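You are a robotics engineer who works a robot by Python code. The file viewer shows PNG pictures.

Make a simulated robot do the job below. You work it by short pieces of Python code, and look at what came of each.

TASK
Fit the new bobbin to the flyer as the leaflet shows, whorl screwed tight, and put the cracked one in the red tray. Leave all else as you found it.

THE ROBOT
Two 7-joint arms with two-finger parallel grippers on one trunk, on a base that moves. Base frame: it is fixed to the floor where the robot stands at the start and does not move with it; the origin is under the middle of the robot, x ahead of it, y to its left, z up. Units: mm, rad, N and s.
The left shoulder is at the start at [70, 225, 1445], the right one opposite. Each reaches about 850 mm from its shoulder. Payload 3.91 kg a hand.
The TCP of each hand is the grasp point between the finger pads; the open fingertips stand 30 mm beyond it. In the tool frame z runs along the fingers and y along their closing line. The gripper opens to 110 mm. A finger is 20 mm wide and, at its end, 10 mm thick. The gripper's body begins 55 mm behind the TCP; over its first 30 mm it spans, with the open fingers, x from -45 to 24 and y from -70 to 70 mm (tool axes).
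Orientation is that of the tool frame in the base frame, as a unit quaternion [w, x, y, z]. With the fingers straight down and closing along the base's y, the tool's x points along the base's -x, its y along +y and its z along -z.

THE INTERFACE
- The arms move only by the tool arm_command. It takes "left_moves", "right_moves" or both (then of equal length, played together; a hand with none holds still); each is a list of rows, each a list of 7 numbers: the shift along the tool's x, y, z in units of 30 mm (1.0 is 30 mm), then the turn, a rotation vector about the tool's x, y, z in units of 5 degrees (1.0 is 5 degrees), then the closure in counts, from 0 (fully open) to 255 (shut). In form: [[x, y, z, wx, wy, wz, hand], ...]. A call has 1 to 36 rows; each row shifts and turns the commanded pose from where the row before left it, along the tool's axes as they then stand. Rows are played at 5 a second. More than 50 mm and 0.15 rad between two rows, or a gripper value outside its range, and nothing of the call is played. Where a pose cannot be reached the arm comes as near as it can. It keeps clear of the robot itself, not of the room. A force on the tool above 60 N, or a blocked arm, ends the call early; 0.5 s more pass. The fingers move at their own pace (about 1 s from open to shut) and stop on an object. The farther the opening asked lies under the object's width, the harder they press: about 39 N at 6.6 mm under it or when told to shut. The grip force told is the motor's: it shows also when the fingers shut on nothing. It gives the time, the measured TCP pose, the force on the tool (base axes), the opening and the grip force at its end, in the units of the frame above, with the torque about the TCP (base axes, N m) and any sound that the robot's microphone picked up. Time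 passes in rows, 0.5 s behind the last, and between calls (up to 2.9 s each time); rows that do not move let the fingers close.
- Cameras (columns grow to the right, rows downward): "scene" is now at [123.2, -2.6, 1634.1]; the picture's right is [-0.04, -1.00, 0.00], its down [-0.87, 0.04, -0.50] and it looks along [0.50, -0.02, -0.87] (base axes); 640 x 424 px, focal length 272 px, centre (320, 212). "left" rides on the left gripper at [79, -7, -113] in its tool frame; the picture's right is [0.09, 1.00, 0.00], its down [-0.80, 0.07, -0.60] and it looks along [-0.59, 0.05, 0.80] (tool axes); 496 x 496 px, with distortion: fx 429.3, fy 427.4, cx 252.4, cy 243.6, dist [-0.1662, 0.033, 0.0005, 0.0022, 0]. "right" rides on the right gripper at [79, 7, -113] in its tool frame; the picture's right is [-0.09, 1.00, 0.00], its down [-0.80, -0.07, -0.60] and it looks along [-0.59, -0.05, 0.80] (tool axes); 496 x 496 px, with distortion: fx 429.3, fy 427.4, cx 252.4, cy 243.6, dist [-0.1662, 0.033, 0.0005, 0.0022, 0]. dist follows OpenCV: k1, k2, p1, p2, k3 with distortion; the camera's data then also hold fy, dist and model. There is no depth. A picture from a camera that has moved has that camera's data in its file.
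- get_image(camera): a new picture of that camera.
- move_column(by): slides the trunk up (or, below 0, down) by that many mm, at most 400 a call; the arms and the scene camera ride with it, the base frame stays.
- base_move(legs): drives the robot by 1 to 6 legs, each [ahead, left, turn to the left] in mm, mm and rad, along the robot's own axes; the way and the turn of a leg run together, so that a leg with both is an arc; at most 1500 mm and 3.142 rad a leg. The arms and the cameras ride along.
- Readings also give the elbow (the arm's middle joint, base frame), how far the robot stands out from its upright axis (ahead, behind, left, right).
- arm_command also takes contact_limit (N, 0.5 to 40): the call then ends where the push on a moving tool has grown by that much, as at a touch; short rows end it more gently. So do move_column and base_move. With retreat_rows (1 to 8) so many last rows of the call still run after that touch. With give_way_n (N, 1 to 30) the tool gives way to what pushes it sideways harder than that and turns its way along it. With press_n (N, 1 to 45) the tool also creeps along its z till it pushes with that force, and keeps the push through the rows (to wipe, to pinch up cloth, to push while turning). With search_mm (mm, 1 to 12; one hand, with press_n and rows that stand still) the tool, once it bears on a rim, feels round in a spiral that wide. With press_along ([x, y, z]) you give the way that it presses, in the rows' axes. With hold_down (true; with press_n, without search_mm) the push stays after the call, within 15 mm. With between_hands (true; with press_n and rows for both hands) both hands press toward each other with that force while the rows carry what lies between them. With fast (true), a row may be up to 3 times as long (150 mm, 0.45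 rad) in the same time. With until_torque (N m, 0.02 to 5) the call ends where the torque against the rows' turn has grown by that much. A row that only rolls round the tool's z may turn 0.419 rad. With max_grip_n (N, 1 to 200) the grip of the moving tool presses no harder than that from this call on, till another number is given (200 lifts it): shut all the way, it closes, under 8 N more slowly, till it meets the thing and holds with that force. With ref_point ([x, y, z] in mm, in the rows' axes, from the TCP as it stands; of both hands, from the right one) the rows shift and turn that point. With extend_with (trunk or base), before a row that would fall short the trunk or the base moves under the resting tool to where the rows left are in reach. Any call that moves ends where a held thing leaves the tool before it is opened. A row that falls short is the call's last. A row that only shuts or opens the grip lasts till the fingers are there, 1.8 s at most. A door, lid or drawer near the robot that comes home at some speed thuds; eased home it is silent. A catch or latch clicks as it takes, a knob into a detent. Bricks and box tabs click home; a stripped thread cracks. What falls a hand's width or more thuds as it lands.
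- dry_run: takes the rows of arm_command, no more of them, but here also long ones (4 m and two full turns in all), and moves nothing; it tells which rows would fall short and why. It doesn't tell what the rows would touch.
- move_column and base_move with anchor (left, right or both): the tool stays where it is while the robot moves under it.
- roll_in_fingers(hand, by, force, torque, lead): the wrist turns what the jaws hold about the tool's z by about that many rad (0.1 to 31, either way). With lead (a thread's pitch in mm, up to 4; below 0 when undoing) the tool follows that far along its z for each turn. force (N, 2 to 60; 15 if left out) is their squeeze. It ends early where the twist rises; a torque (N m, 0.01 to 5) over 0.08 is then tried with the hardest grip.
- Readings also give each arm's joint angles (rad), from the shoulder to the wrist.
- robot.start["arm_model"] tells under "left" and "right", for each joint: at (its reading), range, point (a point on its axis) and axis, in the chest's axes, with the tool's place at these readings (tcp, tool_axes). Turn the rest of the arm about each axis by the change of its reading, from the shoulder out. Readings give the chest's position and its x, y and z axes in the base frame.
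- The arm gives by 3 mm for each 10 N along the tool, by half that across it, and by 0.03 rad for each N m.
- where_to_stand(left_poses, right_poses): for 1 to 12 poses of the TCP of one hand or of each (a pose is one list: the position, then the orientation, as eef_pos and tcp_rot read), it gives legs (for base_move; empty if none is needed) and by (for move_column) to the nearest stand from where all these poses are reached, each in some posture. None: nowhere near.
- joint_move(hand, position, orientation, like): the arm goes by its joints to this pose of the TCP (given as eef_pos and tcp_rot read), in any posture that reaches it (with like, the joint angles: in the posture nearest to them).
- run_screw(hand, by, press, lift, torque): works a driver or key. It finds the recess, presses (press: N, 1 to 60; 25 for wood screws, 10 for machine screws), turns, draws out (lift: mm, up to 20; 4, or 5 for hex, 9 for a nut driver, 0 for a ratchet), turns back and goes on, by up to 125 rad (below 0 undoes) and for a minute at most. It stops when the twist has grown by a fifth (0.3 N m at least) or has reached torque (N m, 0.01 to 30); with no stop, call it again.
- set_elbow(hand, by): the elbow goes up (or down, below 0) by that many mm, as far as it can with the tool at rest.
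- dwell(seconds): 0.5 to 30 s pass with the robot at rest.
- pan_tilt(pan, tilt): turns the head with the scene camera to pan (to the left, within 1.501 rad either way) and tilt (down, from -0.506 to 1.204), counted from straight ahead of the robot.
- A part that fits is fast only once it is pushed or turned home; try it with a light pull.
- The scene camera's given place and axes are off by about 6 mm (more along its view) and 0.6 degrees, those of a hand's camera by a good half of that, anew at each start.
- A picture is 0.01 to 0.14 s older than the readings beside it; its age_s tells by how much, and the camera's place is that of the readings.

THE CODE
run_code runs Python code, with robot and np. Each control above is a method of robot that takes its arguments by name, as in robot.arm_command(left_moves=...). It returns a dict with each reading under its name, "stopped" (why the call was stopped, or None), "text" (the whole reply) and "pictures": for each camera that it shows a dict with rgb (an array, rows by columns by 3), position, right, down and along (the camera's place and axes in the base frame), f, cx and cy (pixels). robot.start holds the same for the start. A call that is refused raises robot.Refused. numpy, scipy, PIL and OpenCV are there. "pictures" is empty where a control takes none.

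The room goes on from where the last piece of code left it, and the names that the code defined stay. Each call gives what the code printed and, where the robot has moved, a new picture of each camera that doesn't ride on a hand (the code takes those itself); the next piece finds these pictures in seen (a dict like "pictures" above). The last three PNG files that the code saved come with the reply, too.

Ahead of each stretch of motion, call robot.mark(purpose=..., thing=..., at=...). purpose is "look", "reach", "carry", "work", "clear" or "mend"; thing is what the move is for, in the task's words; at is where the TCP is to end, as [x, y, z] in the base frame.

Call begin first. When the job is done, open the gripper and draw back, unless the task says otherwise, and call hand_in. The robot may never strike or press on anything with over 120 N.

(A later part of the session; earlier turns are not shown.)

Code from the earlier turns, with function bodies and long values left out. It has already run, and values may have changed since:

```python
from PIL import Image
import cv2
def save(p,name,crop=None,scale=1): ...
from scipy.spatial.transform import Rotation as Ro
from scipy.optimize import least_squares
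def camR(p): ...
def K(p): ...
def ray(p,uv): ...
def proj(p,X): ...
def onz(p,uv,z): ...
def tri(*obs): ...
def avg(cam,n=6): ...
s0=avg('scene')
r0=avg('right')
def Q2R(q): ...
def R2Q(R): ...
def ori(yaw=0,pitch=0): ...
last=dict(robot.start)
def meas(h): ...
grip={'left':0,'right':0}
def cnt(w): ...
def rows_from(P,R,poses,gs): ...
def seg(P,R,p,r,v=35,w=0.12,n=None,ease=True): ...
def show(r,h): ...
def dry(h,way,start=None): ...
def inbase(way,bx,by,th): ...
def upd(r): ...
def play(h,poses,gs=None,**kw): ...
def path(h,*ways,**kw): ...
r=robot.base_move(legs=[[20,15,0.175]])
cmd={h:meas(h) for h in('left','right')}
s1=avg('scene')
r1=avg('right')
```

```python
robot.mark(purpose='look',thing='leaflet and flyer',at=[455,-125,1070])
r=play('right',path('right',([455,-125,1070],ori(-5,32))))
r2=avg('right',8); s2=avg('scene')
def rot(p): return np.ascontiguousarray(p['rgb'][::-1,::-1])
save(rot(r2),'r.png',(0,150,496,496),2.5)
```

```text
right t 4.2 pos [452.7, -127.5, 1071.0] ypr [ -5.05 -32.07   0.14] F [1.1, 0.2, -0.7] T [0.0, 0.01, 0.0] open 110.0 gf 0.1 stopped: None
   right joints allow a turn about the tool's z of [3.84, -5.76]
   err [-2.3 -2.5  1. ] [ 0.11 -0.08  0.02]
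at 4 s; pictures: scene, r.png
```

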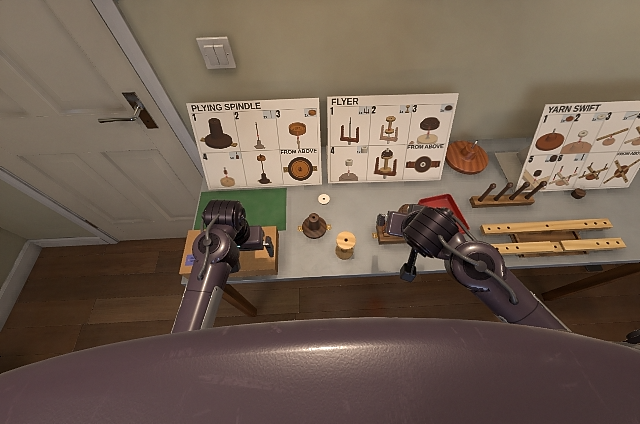

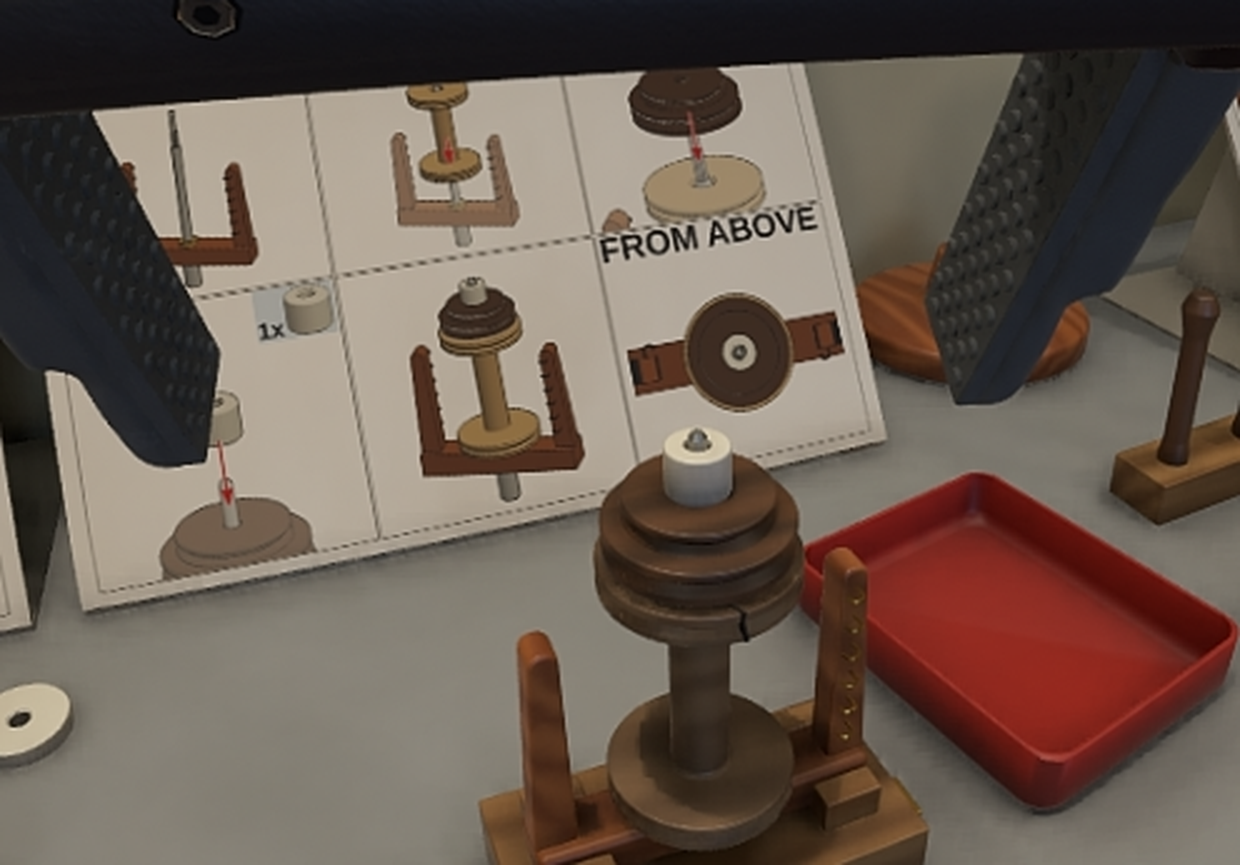

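```python
print(r['text'])
def zoom(p,name,box,sc,pts=None,circles=None,flip=True):
    x0,y0,x1,y1=box
    im=cv2.resize(p['rgb'][y0:y1,x0:x1],None,fx=sc,fy=sc,interpolation=cv2.INTER_CUBIC)
    im=(255*(im/255.)**0.75).astype(np.uint8)
    f=lambda uv:((np.array(uv)-[x0,y0]+.5)*sc-.5)
    for c in circles or []:
        t=np.linspace(0,2*np.pi,60); X=np.c_[c[0]+c[3]*np.cos(t),c[1]+c[3]*np.sin(t),np.full(60,c[2])]
        for q in f(proj(p,X)): cv2.circle(im,(int(round(q[0])),int(round(q[1]))),1,(0,255,0),-1)
    for X in pts or []:
        q=f(proj(p,X)[0]); cv2.drawMarker(im,(int(round(q[0])),int(round(q[1]))),(0,255,255),cv2.MARKER_CROSS,12,1)
    if flip: im=im[::-1,::-1]
    Image.fromarray(np.ascontiguousarray(im)).save(name)
    if flip: return lambda a,b:(x1-(a+.5)/sc-.5,y1-(b+.5)/sc-.5)
    return lambda a,b:(x0+(a+.5)/sc-.5,y0+(b+.5)/sc-.5)
zoom(r2,'a.png',(170,135,350,325),6)
Z2=zoom(r2,'b.png',(135,0,305,185),6)
Z1=zoom(r1,'c.png',(245,125,360,265),8)
print(r2['position'],r1['position'],s1['position'],s2['position'],s1['right'],s2['right'])
```

```text
t: 4.2
left_eef_pos: [387.1, 263.2, 954.8]
left_tcp_rot: [-0.002, -0.088, 0.996, 0.0]
left_force: [-0.3, -0.4, 0.9]
left_wrist_torque: [0.03, -0.02, -0.01]
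left_opening: 110.3
left_grip_force: 0.0
left_joint angles: [-0.143, 0.024, -0.148, 1.773, 0.052, -1.627, 0.099]
left_elbow: [27.1, 246.9, 1144.4]
right_eef_pos: [452.7, -127.5, 1071.0]
right_tcp_rot: [0.276, 0.042, 0.96, -0.011]
right_force: [1.1, 0.2, -0.7]
right_wrist_torque: [0.0, 0.01, 0.0]
right_opening: 110.0
right_grip_force: 0.1
right_joint angles: [-0.321, 0.651, -0.312, 2.279, -0.143, -1.339, 1.058]
right_elbow: [98.2, -378.4, 1210.4]
right joints allow a turn about the tool's z of: [3.84, -5.76]
trunk travel left (down, up): [-940.0, 0.0]
robot x, y, heading: [16.0, 17.1, 0.18]
stands out: [451.0, 265.0, 282.0, 479.0]
chest position: [21.0, 16.1, 1444.8]
chest axes: [[0.9847, 0.1744, -0.0021], [-0.1744, 0.9847, 0.0005], [0.0021, -0.0001, 1.0]]
head pan, tilt: [-0.042, 1.047]
[ 329.4 -109.7 1126.3] [ 313.3  -45.8 1154.6] [ 141.1   36.3 1634.1] [ 140.7   34.2 1634.1] [ 0.13 -0.99  0.  ] [ 0.13 -0.99 -0.  ]
at 4 s; pictures: a.png, b.png, c.png
```

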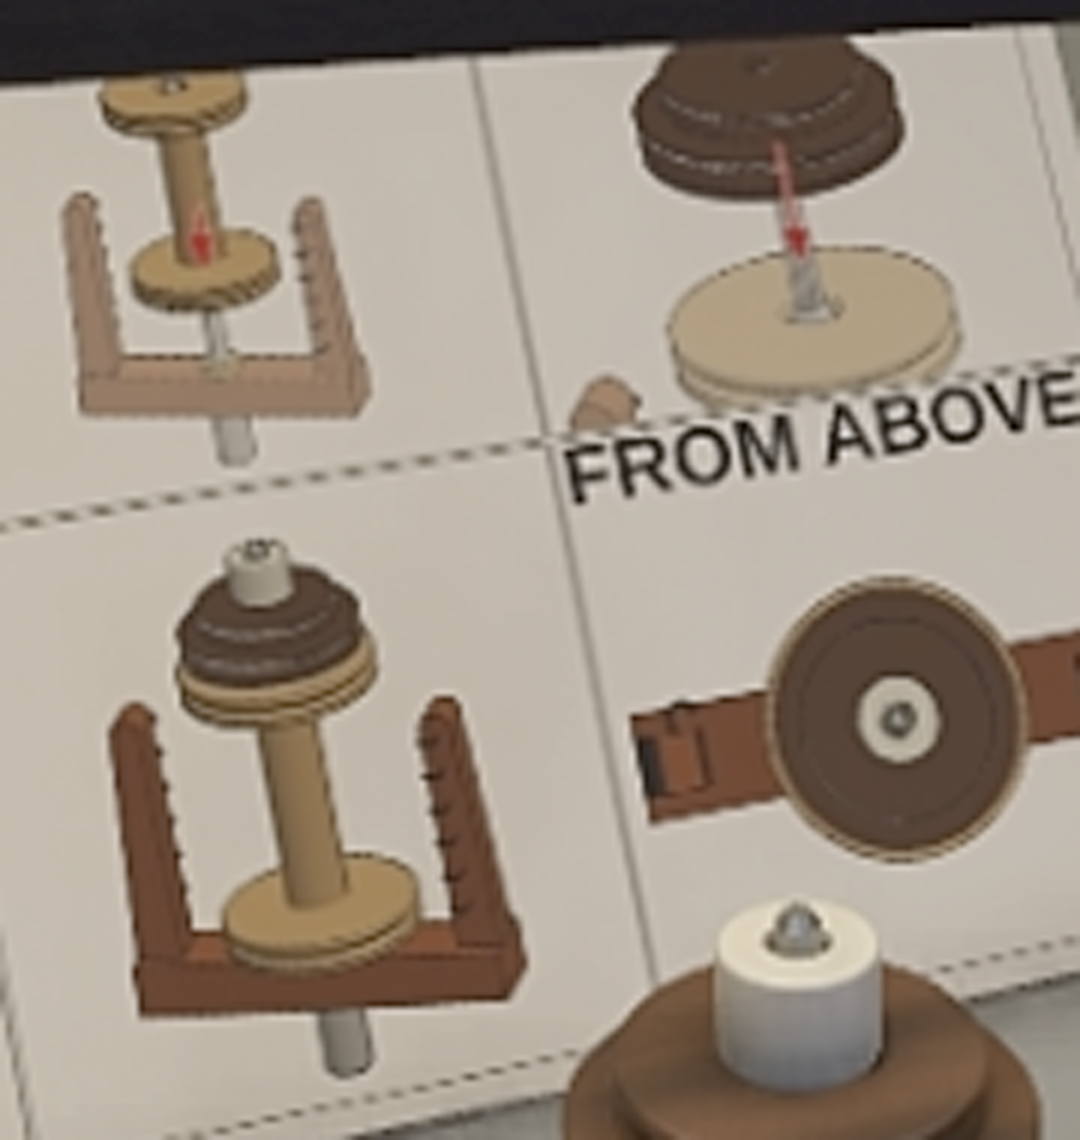

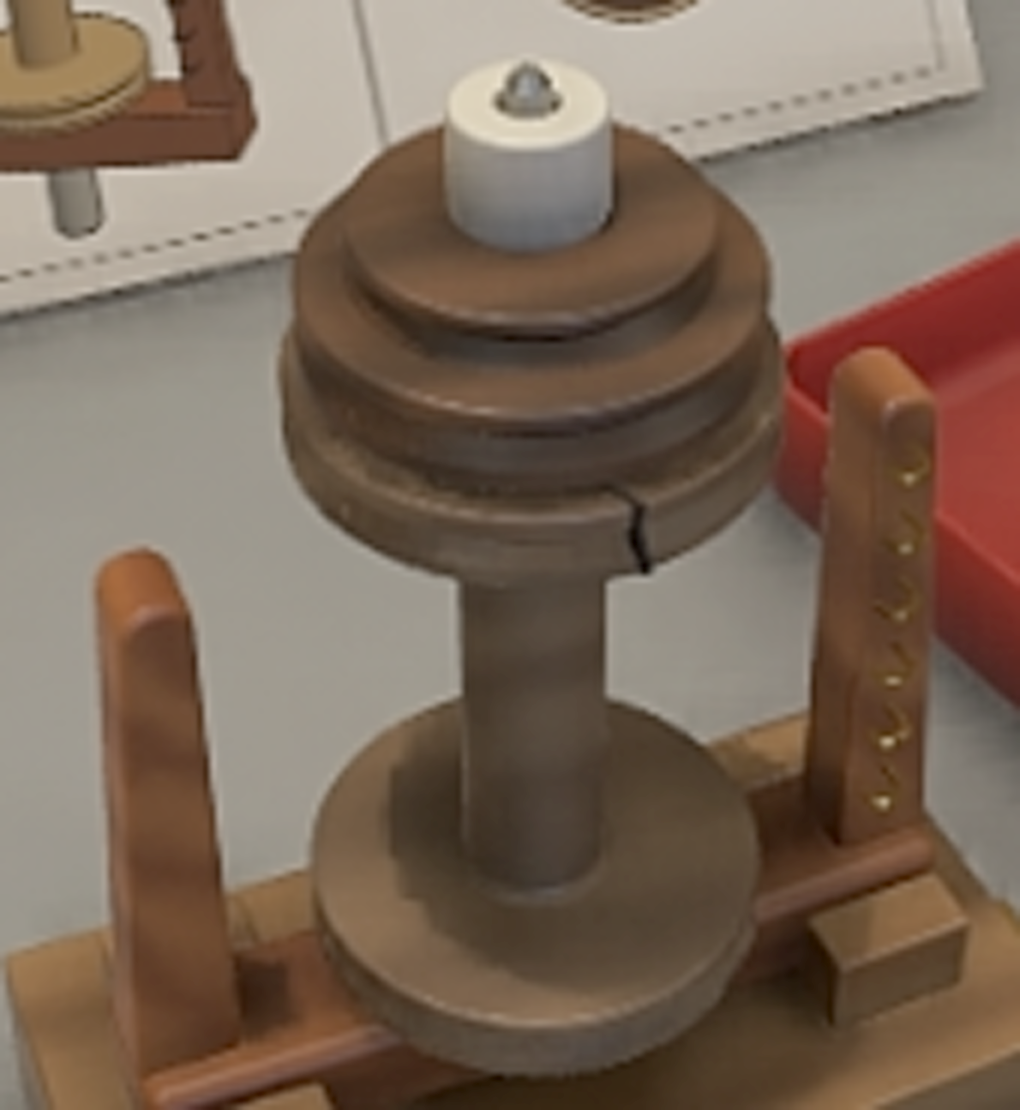

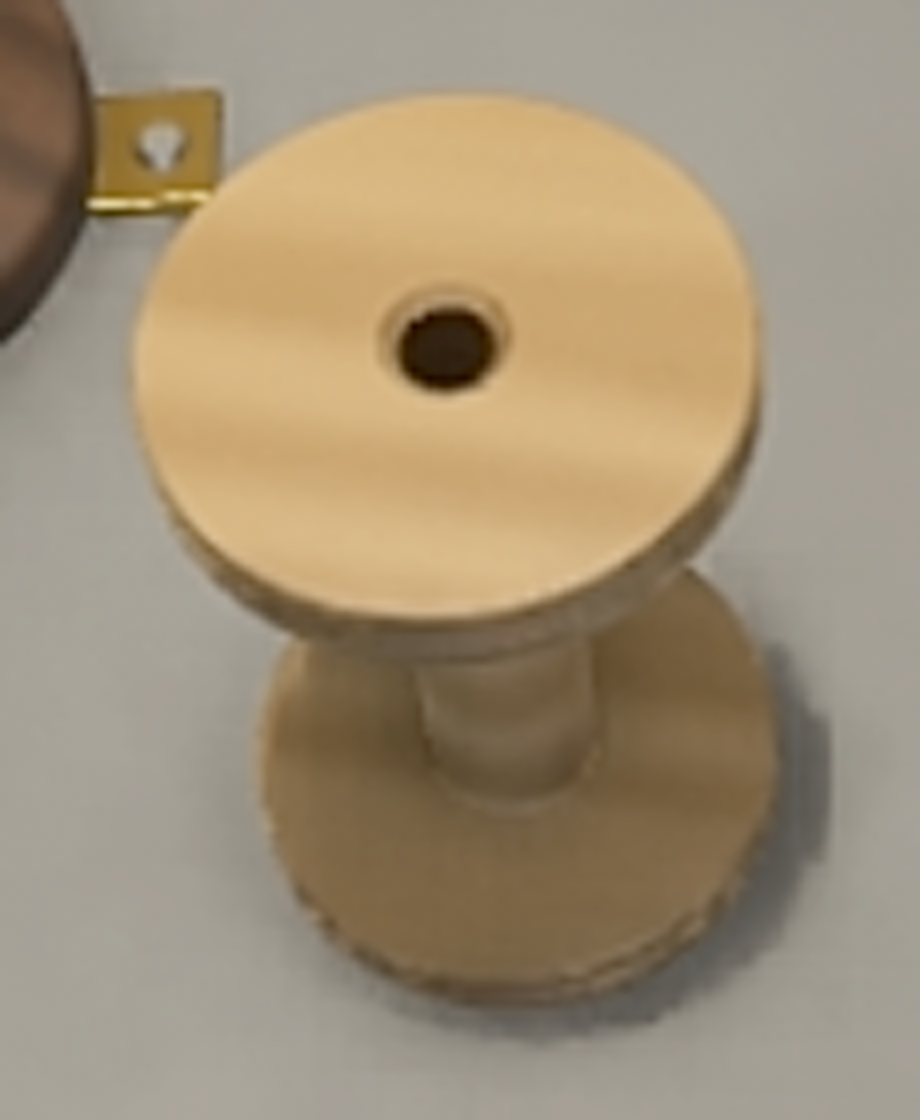

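```python
cmd={h:meas(h) for h in('left','right')}
print('bush top',tri((s0,(240+648/5-.5,70+608/5-.5)),(s1,(290+607/5-.5,120+441/5-.5)),(r2,Z2(528,101))))
print('bobbin hole',tri((s0,(240+367/5-.5,70+816/5-.5)),(r1,Z1(447,340)),(r0,(340+615/7-.5,140+735/7-.5))))
print('tab',tri((r0,(140+951/6-.5,210+265/6-.5)),(r1,(374/2-.25,447/2-.25))))
def fitc(p,uvs,xy=None,z=None,init=None):
    def res(a):
        if xy is not None: c=np.array(xy);zz=a[0]
        else: c=a[:2];zz=z
        X=np.array([onz(p,uv,zz) for uv in uvs]);return np.linalg.norm(X[:,:2]-c,axis=1)-a[-1]
    if init is None: init=[950,20] if xy is not None else [*np.mean([onz(p,uv,z)[:2] for uv in uvs],0),15]
    o=least_squares(res,init);return o.x,np.abs(o.fun).max()
top=tri((s0,(240+648/5-.5,70+608/5-.5)),(s1,(290+607/5-.5,120+441/5-.5)),(r2,Z2(528,101)))[0]
C=dict(bushtop=[(446,105),(610,100),(528,57),(528,148)],bushbot=[(449,205),(612,200),(530,251),(475,238),(590,234)],
 wtop=[(345,225),(717,215),(530,326),(400,298),(660,294),(400,146),(660,142)],
 wmid=[(297,285),(770,270),(530,415),(380,385),(690,377)],
 wbot=[(540,492),(400,467),(680,455)],
 btop=[(281,370),(784,360),(530,522),(400,498),(680,487)],
 btop2=[(530,590),(400,563),(680,551)],
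 blow=[(315,870),(757,855),(540,1025),(400,990),(690,975),(400,722),(670,712)],
 bbot=[(540,1077),(400,1038),(690,1020)])
for k,v in C.items():
    print(k,fitc(r2,[Z2(*q) for q in v],xy=top[:2]))
o,v=ray(r2,Z2(528,62)); print('tip',o+v*(top[0]-o[0])/v[0])
print('armL',tri((r2,Z2(142,580)),(r1,(270/2,621/2))))
```

```text
bush top (array([ 564.18, -164.62,  977.39]), [0.8, 0.8, 0.2])
bobbin hole (array([477.89,   3.84, 897.53]), [1.7, 1.6, 1.7])
tab (array([551.47, -90.61, 804.11]), [0.6, 0.6])
bushtop (array([977.23,   9.16]), np.float64(0.3470564854682596))
bushbot (array([946.95,  21.64]), np.float64(6.629654698430684))
wtop (array([962.51,  20.74]), np.float64(0.2613974068746039))
wmid (array([955.4 ,  26.55]), np.float64(0.24302316189894668))
wbot (array([943.55,  24.77]), np.float64(0.2825045740019583))
btop (array([943.11,  28.7 ]), np.float64(0.4856909393013602))
btop2 (array([929.95,  24.98]), np.float64(0.34190161986950685))
blow (array([1126.3 ,  241.11]), np.float64(7.381970590358833e-10))
bbot (array([1126.3 ,  241.11]), np.float64(2.0094148567295633e-11))
tip [ 564.18 -164.59  982.19]
armL (array([ 559.34, -117.32,  920.71]), [1.4, 1.4])
at 4 s; pictures: none, as the robot has not moved
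```

```python
AX=np.array([564.2,-164.6]);Y=-80
robot.mark(purpose='reach',thing='white bush on the flyer',at=[564,-165,996])
ps=path('right',([*AX,1028],ori(Y)),w=0.14)
print(len(ps),robot.dry_run(right_moves=rows_from(*cmd['right'],ps,[0]*len(ps)))['text'])
r=play('right',ps,cnt(36))
r3=avg('right')
print(proj(r3,[*AX,977]))
Z3=zoom(r3,'a.png',(160,60,330,230),6,pts=[[*AX,977.3],[*AX,982.2]],circles=[[*AX,977.3,9.1],[*AX,962.5,20.8],[*AX,955.4,26.5],[*AX,943,28.7]])
save(rot(r3),'r.png',(0,150,496,496),2)
print(r['right_joint angles'],r['right_elbow'])
```

```text
14 every row is in reach
right t 7.6 pos [565.5, -163.1, 1028.2] ypr [-80.02  -0.22  -0.26] F [0.3, -0.2, -0.3] T [-0.02, 0.0, 0.03] open 35.7 gf 0.1 stopped: None
   right joints allow a turn about the tool's z of [2.443, -1.222]
   err [1.3 1.5 0.2] [-0.26  0.22 -0.02]
[[248.26 161.5 ]]
[0.208, 0.063, 0.026, 1.595, 0.218, -1.81, 1.319] [212.3, -197.5, 1158.4]
at 8 s; pictures: scene, a.png, r.png
```

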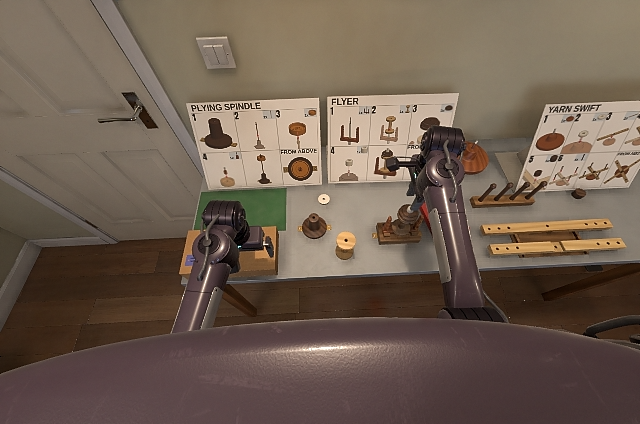

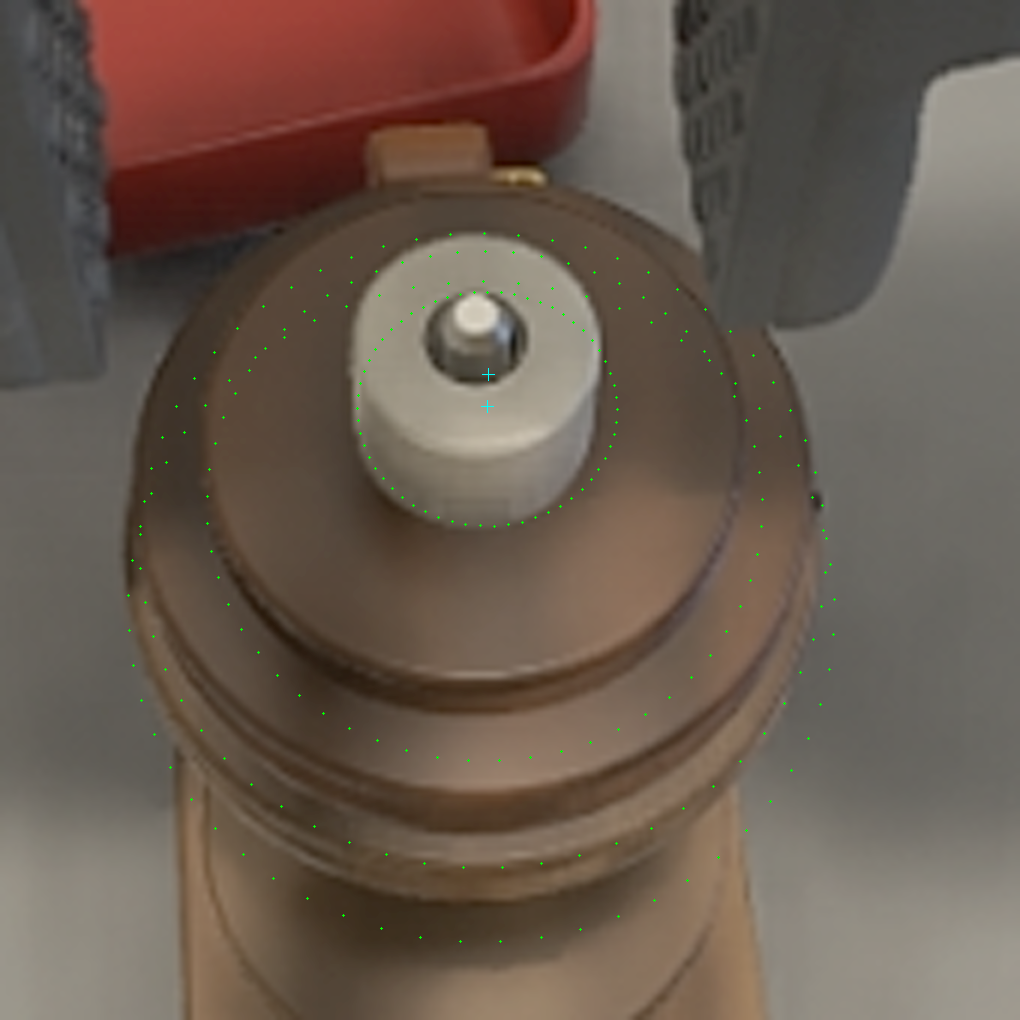

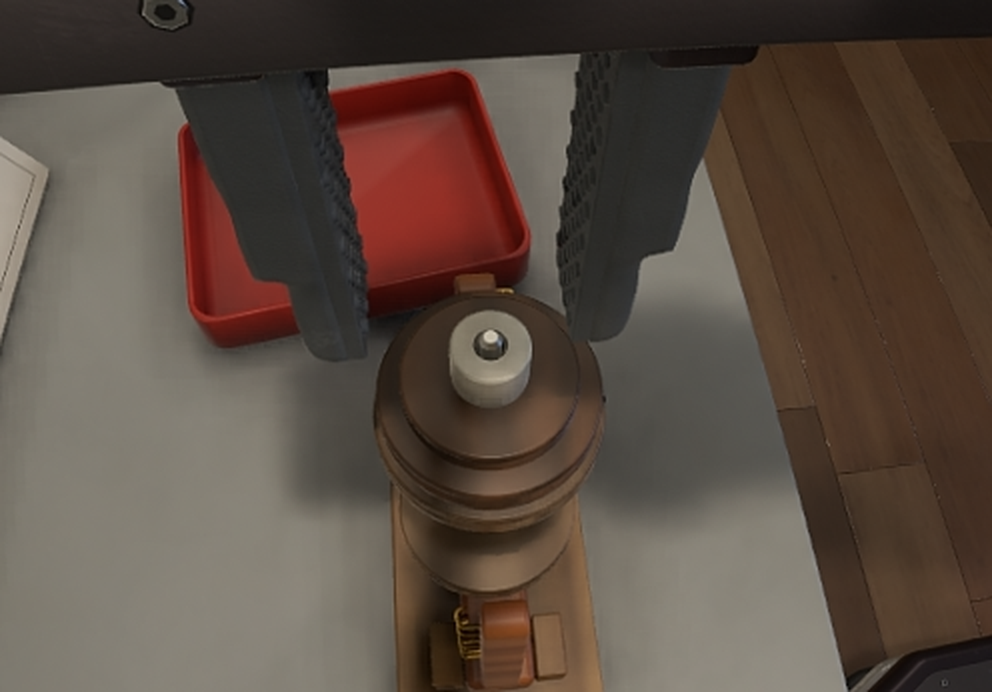

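```python
Fa=zoom(r2,'a.png',(60,160,150,260),10)
Fb=zoom(r2,'b.png',(390,140,480,240),10)
Fc=zoom(r3,'c.png',(190,0,310,70),9)
```

```text
at 8 s; pictures: a.png, b.png, c.png
```

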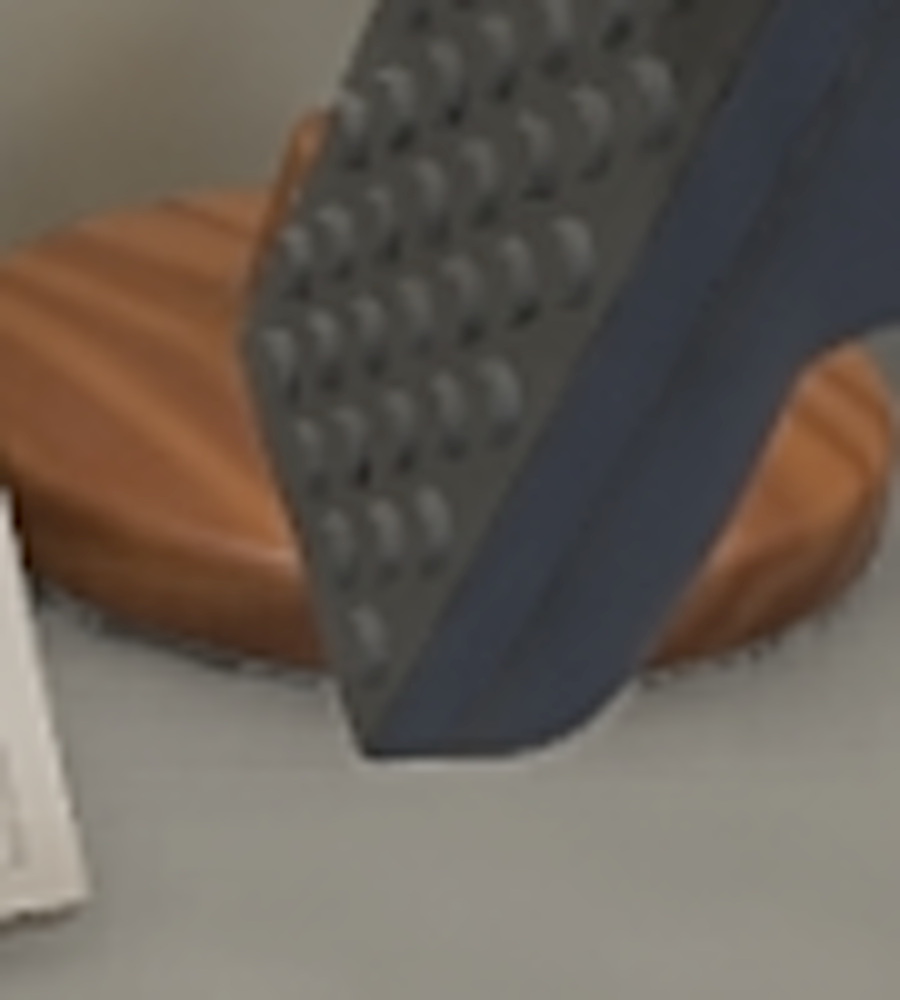

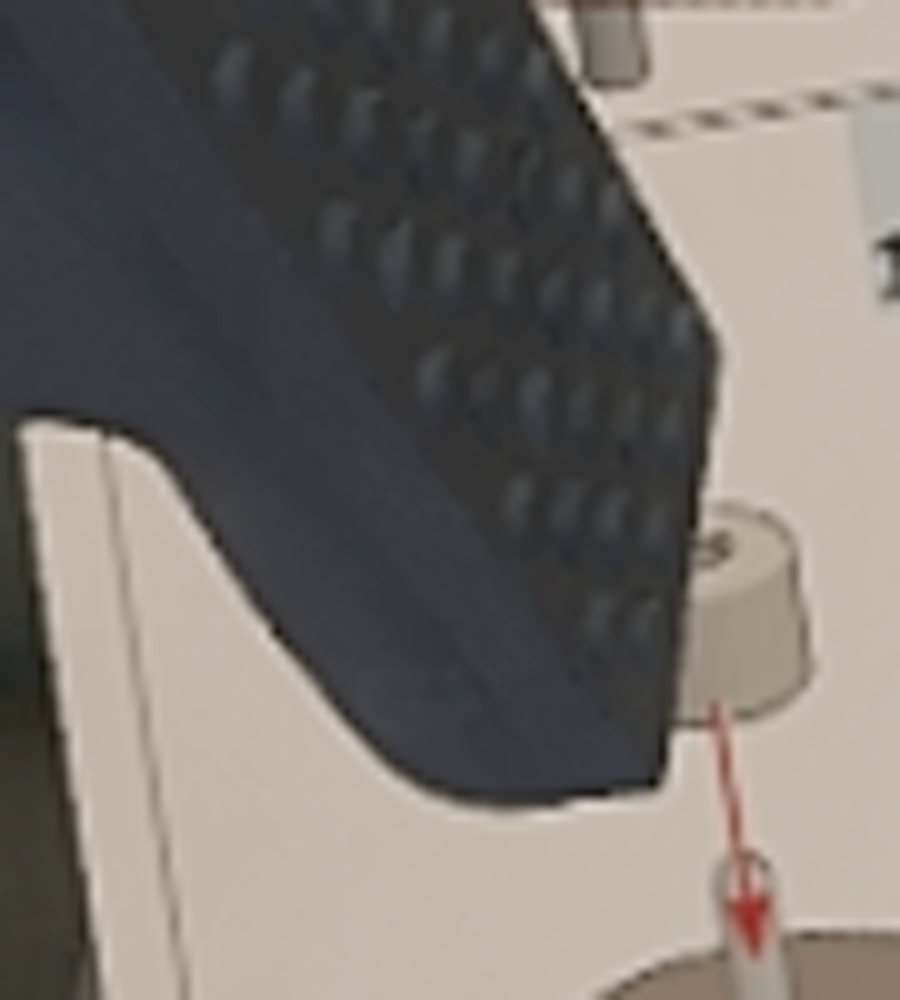

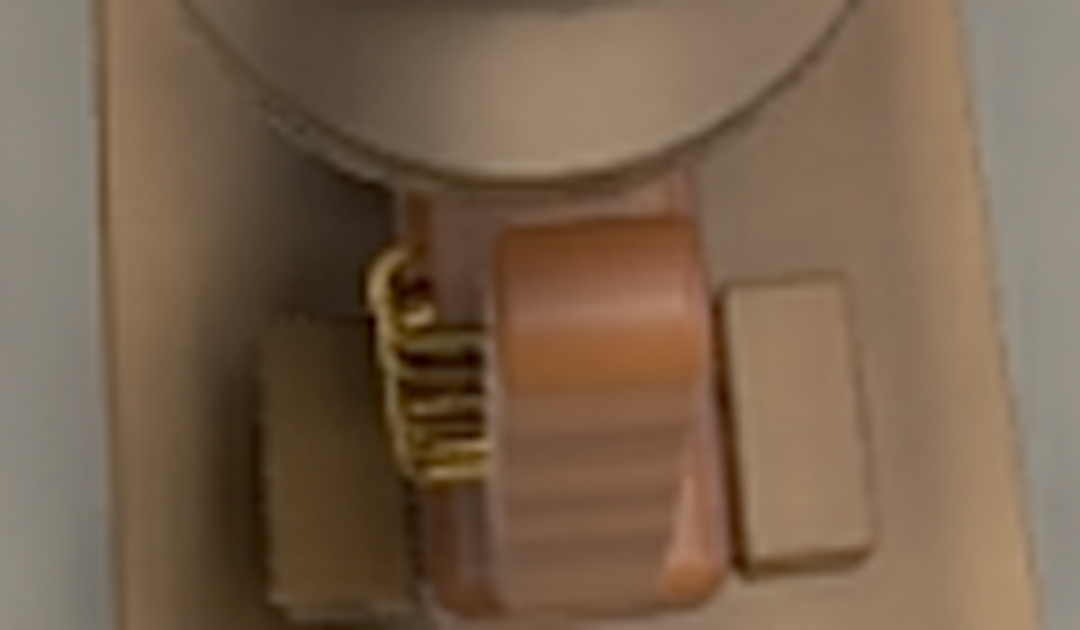

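```python
Fd=zoom(r1,'a.png',(100,185,210,325),8)
Fe=zoom(r2,'b.png',(110,0,320,70),6)
Ff=zoom(r3,'c.png',(165,150,365,320),6)
```

```text
at 8 s; pictures: a.png, b.png, c.png
```

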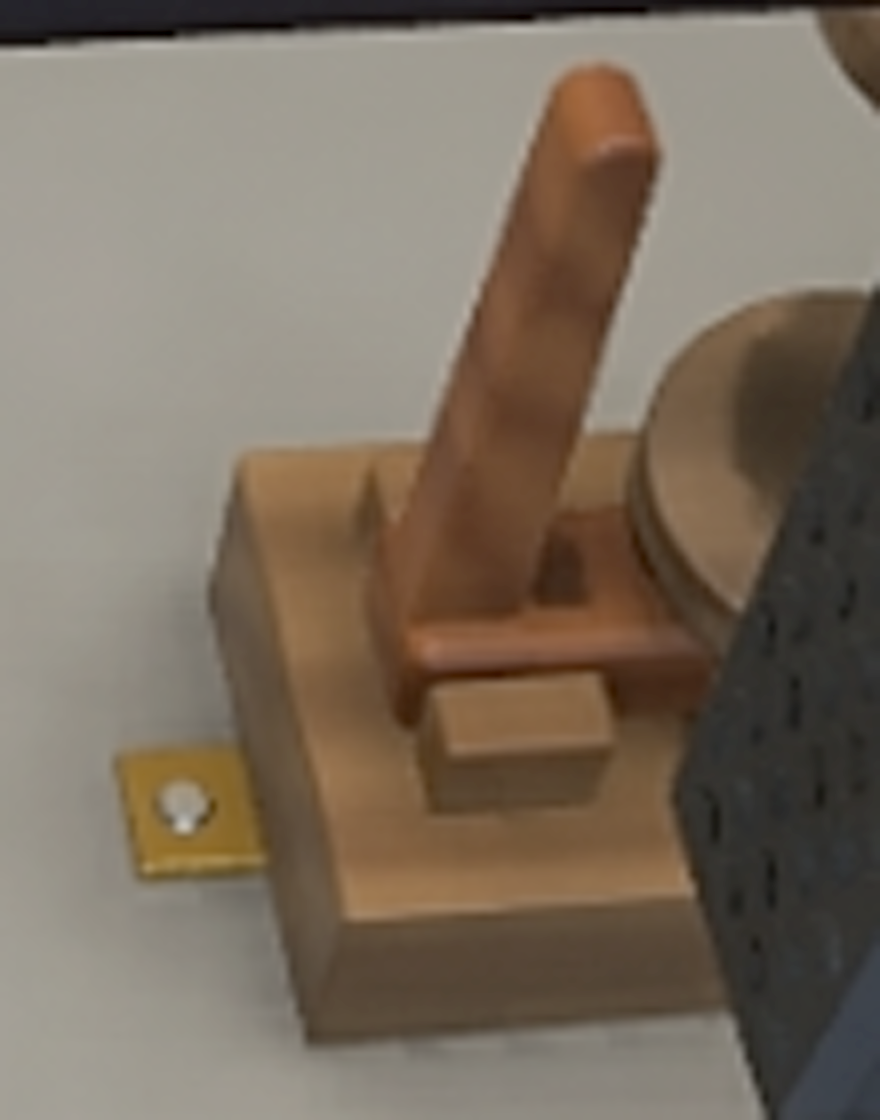

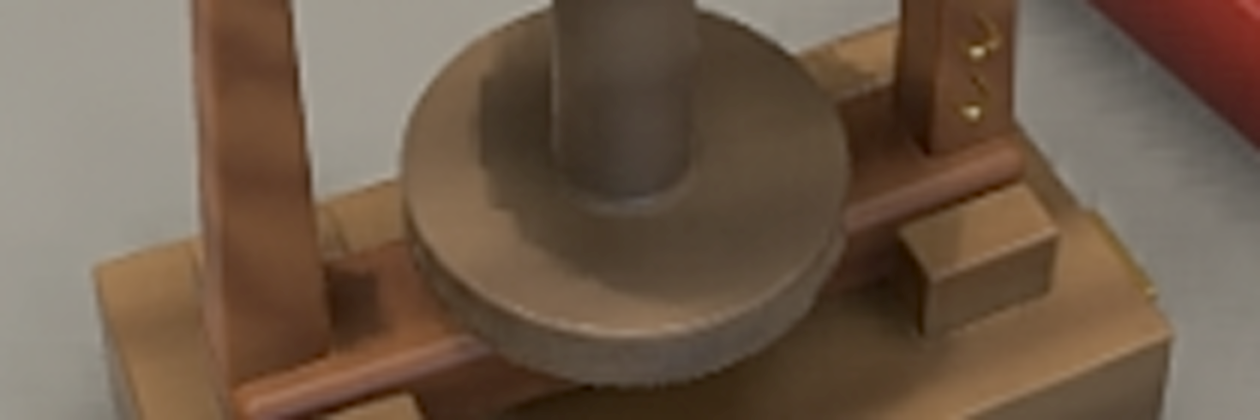

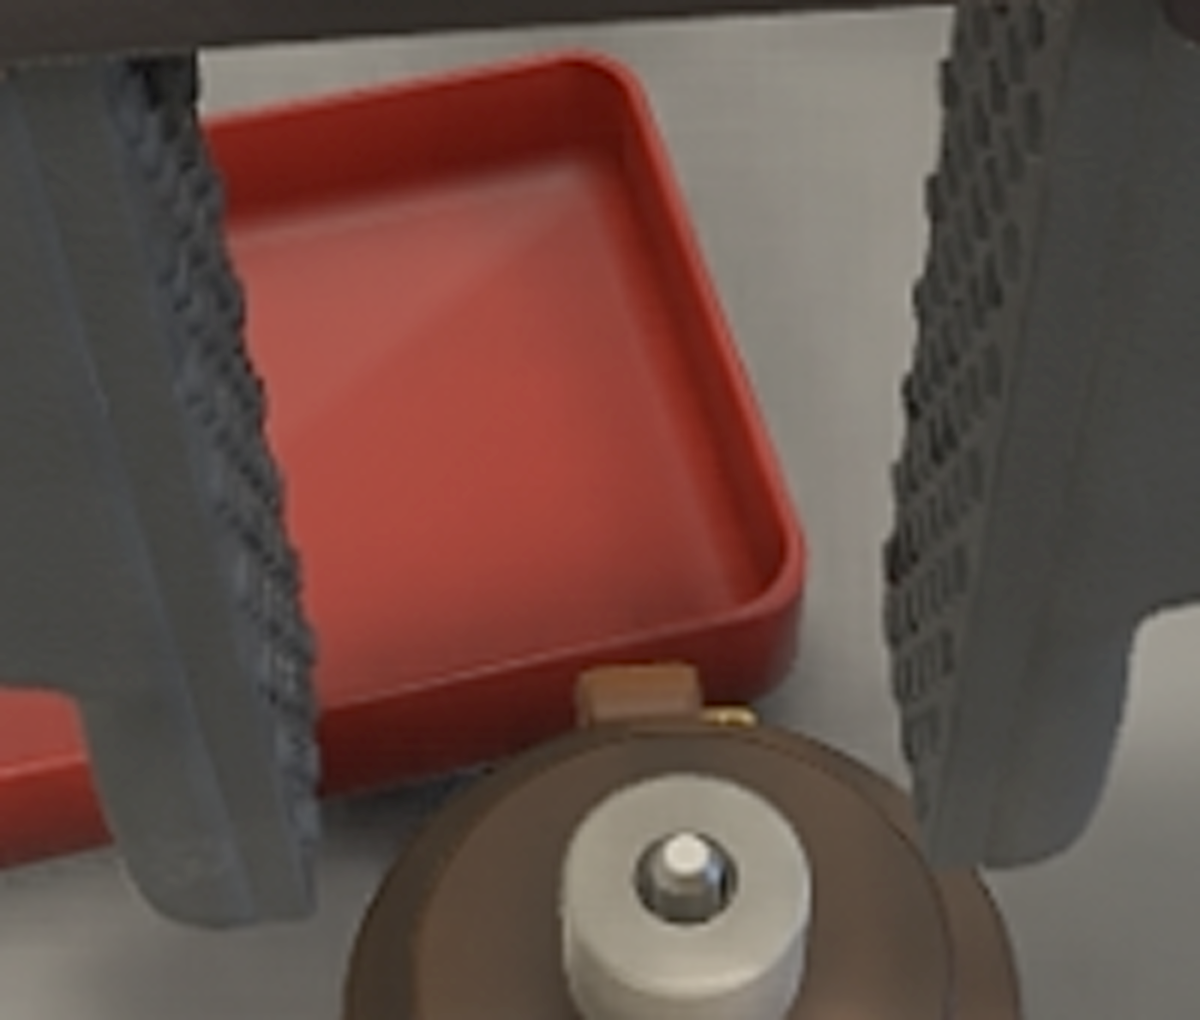

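```python
G0=lambda a,b:(140+(a+.5)/6-.5,210+(b+.5)/6-.5)
for p in (r0,r1,r2,r3): p['cam']='right'
for p in (s0,s1,s2): p['cam']='scene'
r2['tcp']=(np.array([452.7,-127.5,1071.0]),None); r3['tcp']=meas('right')
OBS=dict(
 lugLno=[(r0,G0(817,342)),(r1,Fd(447,755)),(r3,Fc(873,545))],
 lugLni=[(r0,G0(692,368)),(r1,Fd(614,742)),(r3,Fc(848,272))],
 lugLfo=[(r0,G0(826,388)),(r1,Fd(435,683)),(r3,Fc(746,562))],
 lugLfi=[(r0,G0(702,412)),(r1,Fd(600,671)),(r3,Fc(724,287)),(r2,Fe(408,393))],
 lugRni=[(r0,G0(282,446)),(r2,Fe(930,279))],lugRno=[(r0,G0(168,469)),(r2,Fe(1058,233))],
 hNL=[(r0,G0(866,215)),(r1,Fd(345,921))],hNLb=[(r0,G0(854,113)),(r1,Fd(305,1044))],
 hFL=[(r0,G0(947,517)),(r1,Fd(238,454)),(r2,Fe(94,268))],hNR=[(r0,G0(90,381)),(r2,Fe(1172,334))],
 tab=[(r0,G0(951,265)),(r1,Fd(184,803))],
 bush=[(r2,Z2(528,101)),(r3,Z3(477,339)),(s0,(240+648/5-.5,70+608/5-.5)),(s1,(290+607/5-.5,120+441/5-.5))],
 tip=[(r2,Z2(528,67)),(r3,Z3(476,312))],
 nb=[(s0,(240+367/5-.5,70+816/5-.5)),(r1,Z1(447,340)),(r0,(340+615/7-.5,140+737/7-.5))],
)
# nominal mount of the camera in the tool frame
Pm,Rm=r3['tcp']; Rtc=Rm.as_matrix().T@camR(r3); ptc=Rm.inv().apply(r3['position']-Pm); print(ptc,Rtc.T)
tc=dict(r3);tc.update(position=ptc,right=Rtc[:,0],down=Rtc[:,1],along=Rtc[:,2])
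FING=[(1,-55,Fa(366,756)),(-1,-55,Fa(238,340)),(1,55,Fb(661,788)),(-1,55,Fb(721,345)),(1,17.85,Ff(310,914)),(1,-17.85,Ff(935,866))]
def corr(p,c):
    q=dict(p);R=camR(p);R2=R@Ro.from_rotvec(np.radians(c[3:6])).as_matrix()
    q.update(position=p['position']+R@c[:3],right=R2[:,0],down=R2[:,1],along=R2[:,2]);return q
def BA():
    names=list(OBS)
    def res(a):
        c={'right':a[:6],'scene':a[6:12]};hw,tz,po=a[12:15];o=[*(a[:3]/2.5),*(a[3:6]/.3),*(a[6:9]/5),*(a[9:12]/.5),(hw-10)/.5,(tz-30)/.5,po/.5]
        for i,n in enumerate(names):
            for p,uv in OBS[n]: o+=list((proj(corr(p,c[p['cam']]),a[15+3*i:18+3*i])[0]-uv)/.6)
        for sx,y,uv in FING: o+=list((proj(corr(tc,a[:6]),[sx*hw,y+np.sign(y)*po,tz])[0]-uv)/.6)
        return np.array(o)
    a0=np.r_[np.zeros(12),10,30,0,np.concatenate([tri(*OBS[n])[0] for n in names])]
    o=least_squares(res,a0,loss='soft_l1');a=o.x;sd=np.sqrt(np.diag(np.linalg.inv(o.jac.T@o.jac)))
    print(a[:6],sd[:6],a[6:12],a[12:15]);print(o.fun)
    for i,n in enumerate(names): print(n,a[15+3*i:18+3*i],sd[15+3*i:18+3*i])
    return a
a=BA();CR=a[:6];CS=a[6:12]
```

```text
[  77.58    7.32 -113.63] [[-0.09  1.   -0.  ]
 [-0.8  -0.07 -0.6 ]
 [-0.59 -0.05  0.8 ]]
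[-4.83 -3.68 -0.6  -0.02  0.16 -0.09] [0.41 0.64 0.59 0.15 0.12 0.07] [ 0.98  0.85  1.56 -0.06  0.1   0.55] [ 9.64 29.44  1.24]
[-1.93 -1.47 -0.24 -0.05  0.55 -0.3   0.2   0.17  0.31 -0.11  0.21  1.1
 -0.72 -1.12  2.47 -1.72  0.02  0.2   0.22 -0.08 -0.48 -0.38 -0.18 -0.21
  0.28 -0.01 -0.4  -0.42  0.15  1.17  0.02 -0.12  0.26  0.96  0.32  0.7
  0.14 -0.05  0.35 -0.9  -0.27 -0.53  0.46  0.35 -0.41  0.03 -0.03 -0.02
  0.03  0.01 -0.02 -0.01  0.02 -0.04  0.12  0.06 -0.11  0.13  0.57  0.14
  0.03 -0.26 -0.42  0.3  -0.31 -0.2   0.28 -0.11  0.33  0.15 -0.29  0.69
 -0.25  0.06  0.46  0.43  1.1  -0.22  0.    0.83 -0.48  0.    0.58 -0.11
 -1.01 -0.3   0.07  0.27 -0.31 -0.25 -0.39 -0.67 -0.25 -0.42  0.19 -0.36
  0.19  0.28 -0.12  0.81 -0.24]
lugLno [ 531.29 -118.9   841.89] [0.41 0.45 1.3 ]
lugLni [ 534.2  -137.98  842.69] [0.41 0.43 1.31]
lugLfo [ 540.28 -117.24  842.8 ] [0.42 0.48 1.32]
lugLfi [ 543.21 -136.35  843.53] [0.43 0.42 1.21]
lugRni [ 553.92 -208.23  833.41] [ 8.7   3.35 10.73]
lugRno [ 558.04 -228.43  832.51] [7.59 3.45 9.26]
hNL [ 515.39 -108.98  830.87] [2.47 0.67 3.44]
hNLb [ 517.04 -109.26  800.34] [2.67 0.73 3.99]
hFL [582.02 -97.62 830.74] [3.14 0.59 3.47]
hNR [ 541.18 -238.85  828.03] [6.71 3.57 8.9 ]
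tab [547.52 -94.2  804.33] [3.19 0.7  4.22]
bush [ 560.78 -167.63  974.48] [0.29 0.4  0.67]
tip [ 560.87 -167.65  978.62] [0.28 0.43 0.7 ]
nb [480.58   2.29 888.9 ] [2.02 0.89 2.8 ]
at 8 s; pictures: none, as the robot has not moved
```

```python
AX=np.array([560.8,-167.6])
c2=corr(r2,CR);c3=corr(r3,CR)
ini=dict(bushtop=[974,9],bushbot=[960,9],wtop=[960,21],wmid=[952,26],wbot=[942,26],btop=[940,28],btop2=[932,28],blow=[855,28],bbot=[848,28])
G={}
for k,v in C.items():
    G[k]=fitc(c2,[Z2(*q) for q in v],xy=AX,init=ini[k]);print(k,G[k])
zoom(c3,'a.png',(160,40,330,230),6,pts=[[*AX,974.5],[*AX,978.6]],circles=[[*AX,*G[k][0]] for k in('bushtop','wtop','wmid','btop','blow')])
cs2=corr(s2,CS); s3=corr(avg('scene'),CS)
zoom(s3,'b.png',(300,170,500,290),6,circles=[[480,-190,803,9],[495,-265,803,26],[480,2,892,28],[470,-110,803,9]],flip=False)
```

```text
bushtop (array([974.58,   9.12]), np.float64(0.528832778640405))
bushbot (array([961.32,   9.01]), np.float64(0.4259073076804185))
wtop (array([959.93,  20.65]), np.float64(0.4846838710903967))
wmid (array([952.87,  26.46]), np.float64(0.5869289904736377))
wbot (array([941.36,  24.98]), np.float64(0.024278195014872495))
btop (array([940.62,  28.59]), np.float64(0.35664809668845976))
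btop2 (array([927.86,  25.2 ]), np.float64(0.08004308026638185))
blow (array([861.55,  28.8 ]), np.float64(1.109706846220508))
bbot (array([848.45,  26.52]), np.float64(0.06450296385353482))
at 8 s; pictures: a.png, b.png
```

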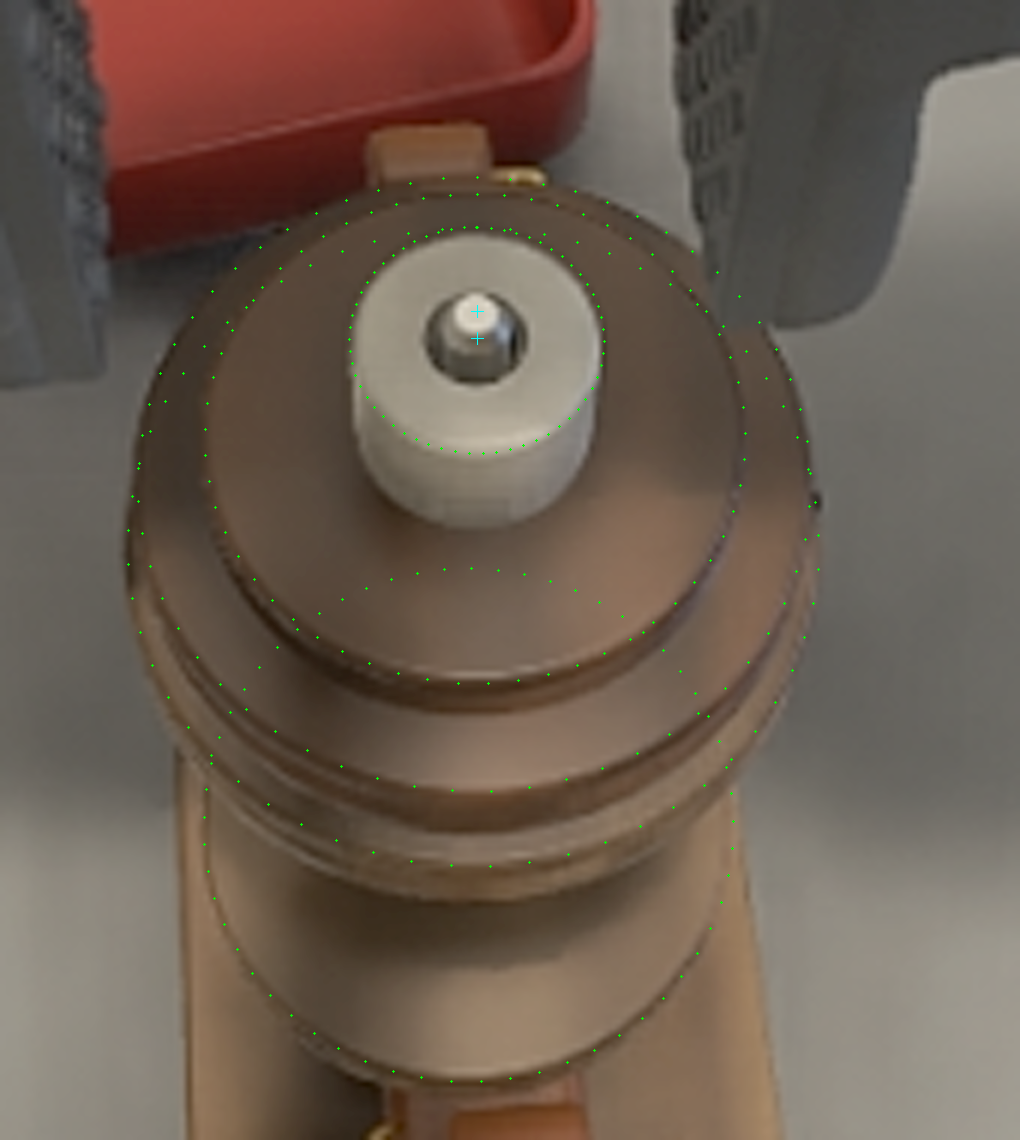

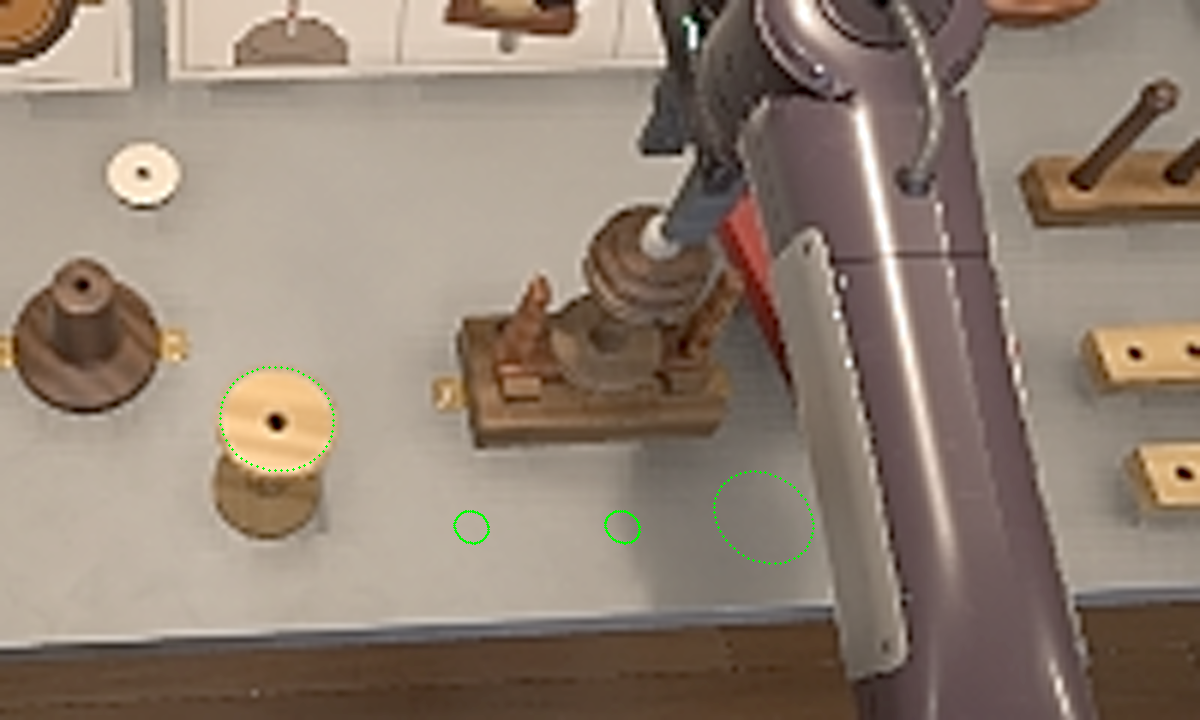

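```python
H='right'
def sync(): cmd[H]=meas(H)
def pic(n=4): 
    p=avg('right',n);p['cam']='right';p['tcp']=meas(H);return corr(p,CR)
sync()
r=play(H,path(H,([*AX,1010],ori(Y),dict(n=2,ease=False)),([*AX,993],ori(Y),dict(n=2,ease=False))))
c4=pic()
zoom(c4,'a.png',(150,110,340,300),5,pts=[[*AX,974.5],[*AX,978.6]],circles=[[*AX,*G[k][0]] for k in('bushtop','wtop')])
```

```text
right t 8.8 pos [559.8, -167.4, 994.0] ypr [-80.02   0.15   0.18] F [0.3, 0.3, 0.0] T [-0.03, 0.01, -0.01] open 35.7 gf 0.0 stopped: None
   right joints allow a turn about the tool's z of [2.618, -1.396]
   err [-1.   0.2  1. ] [ 0.18 -0.15 -0.02]
at 9 s; pictures: scene, a.png
```

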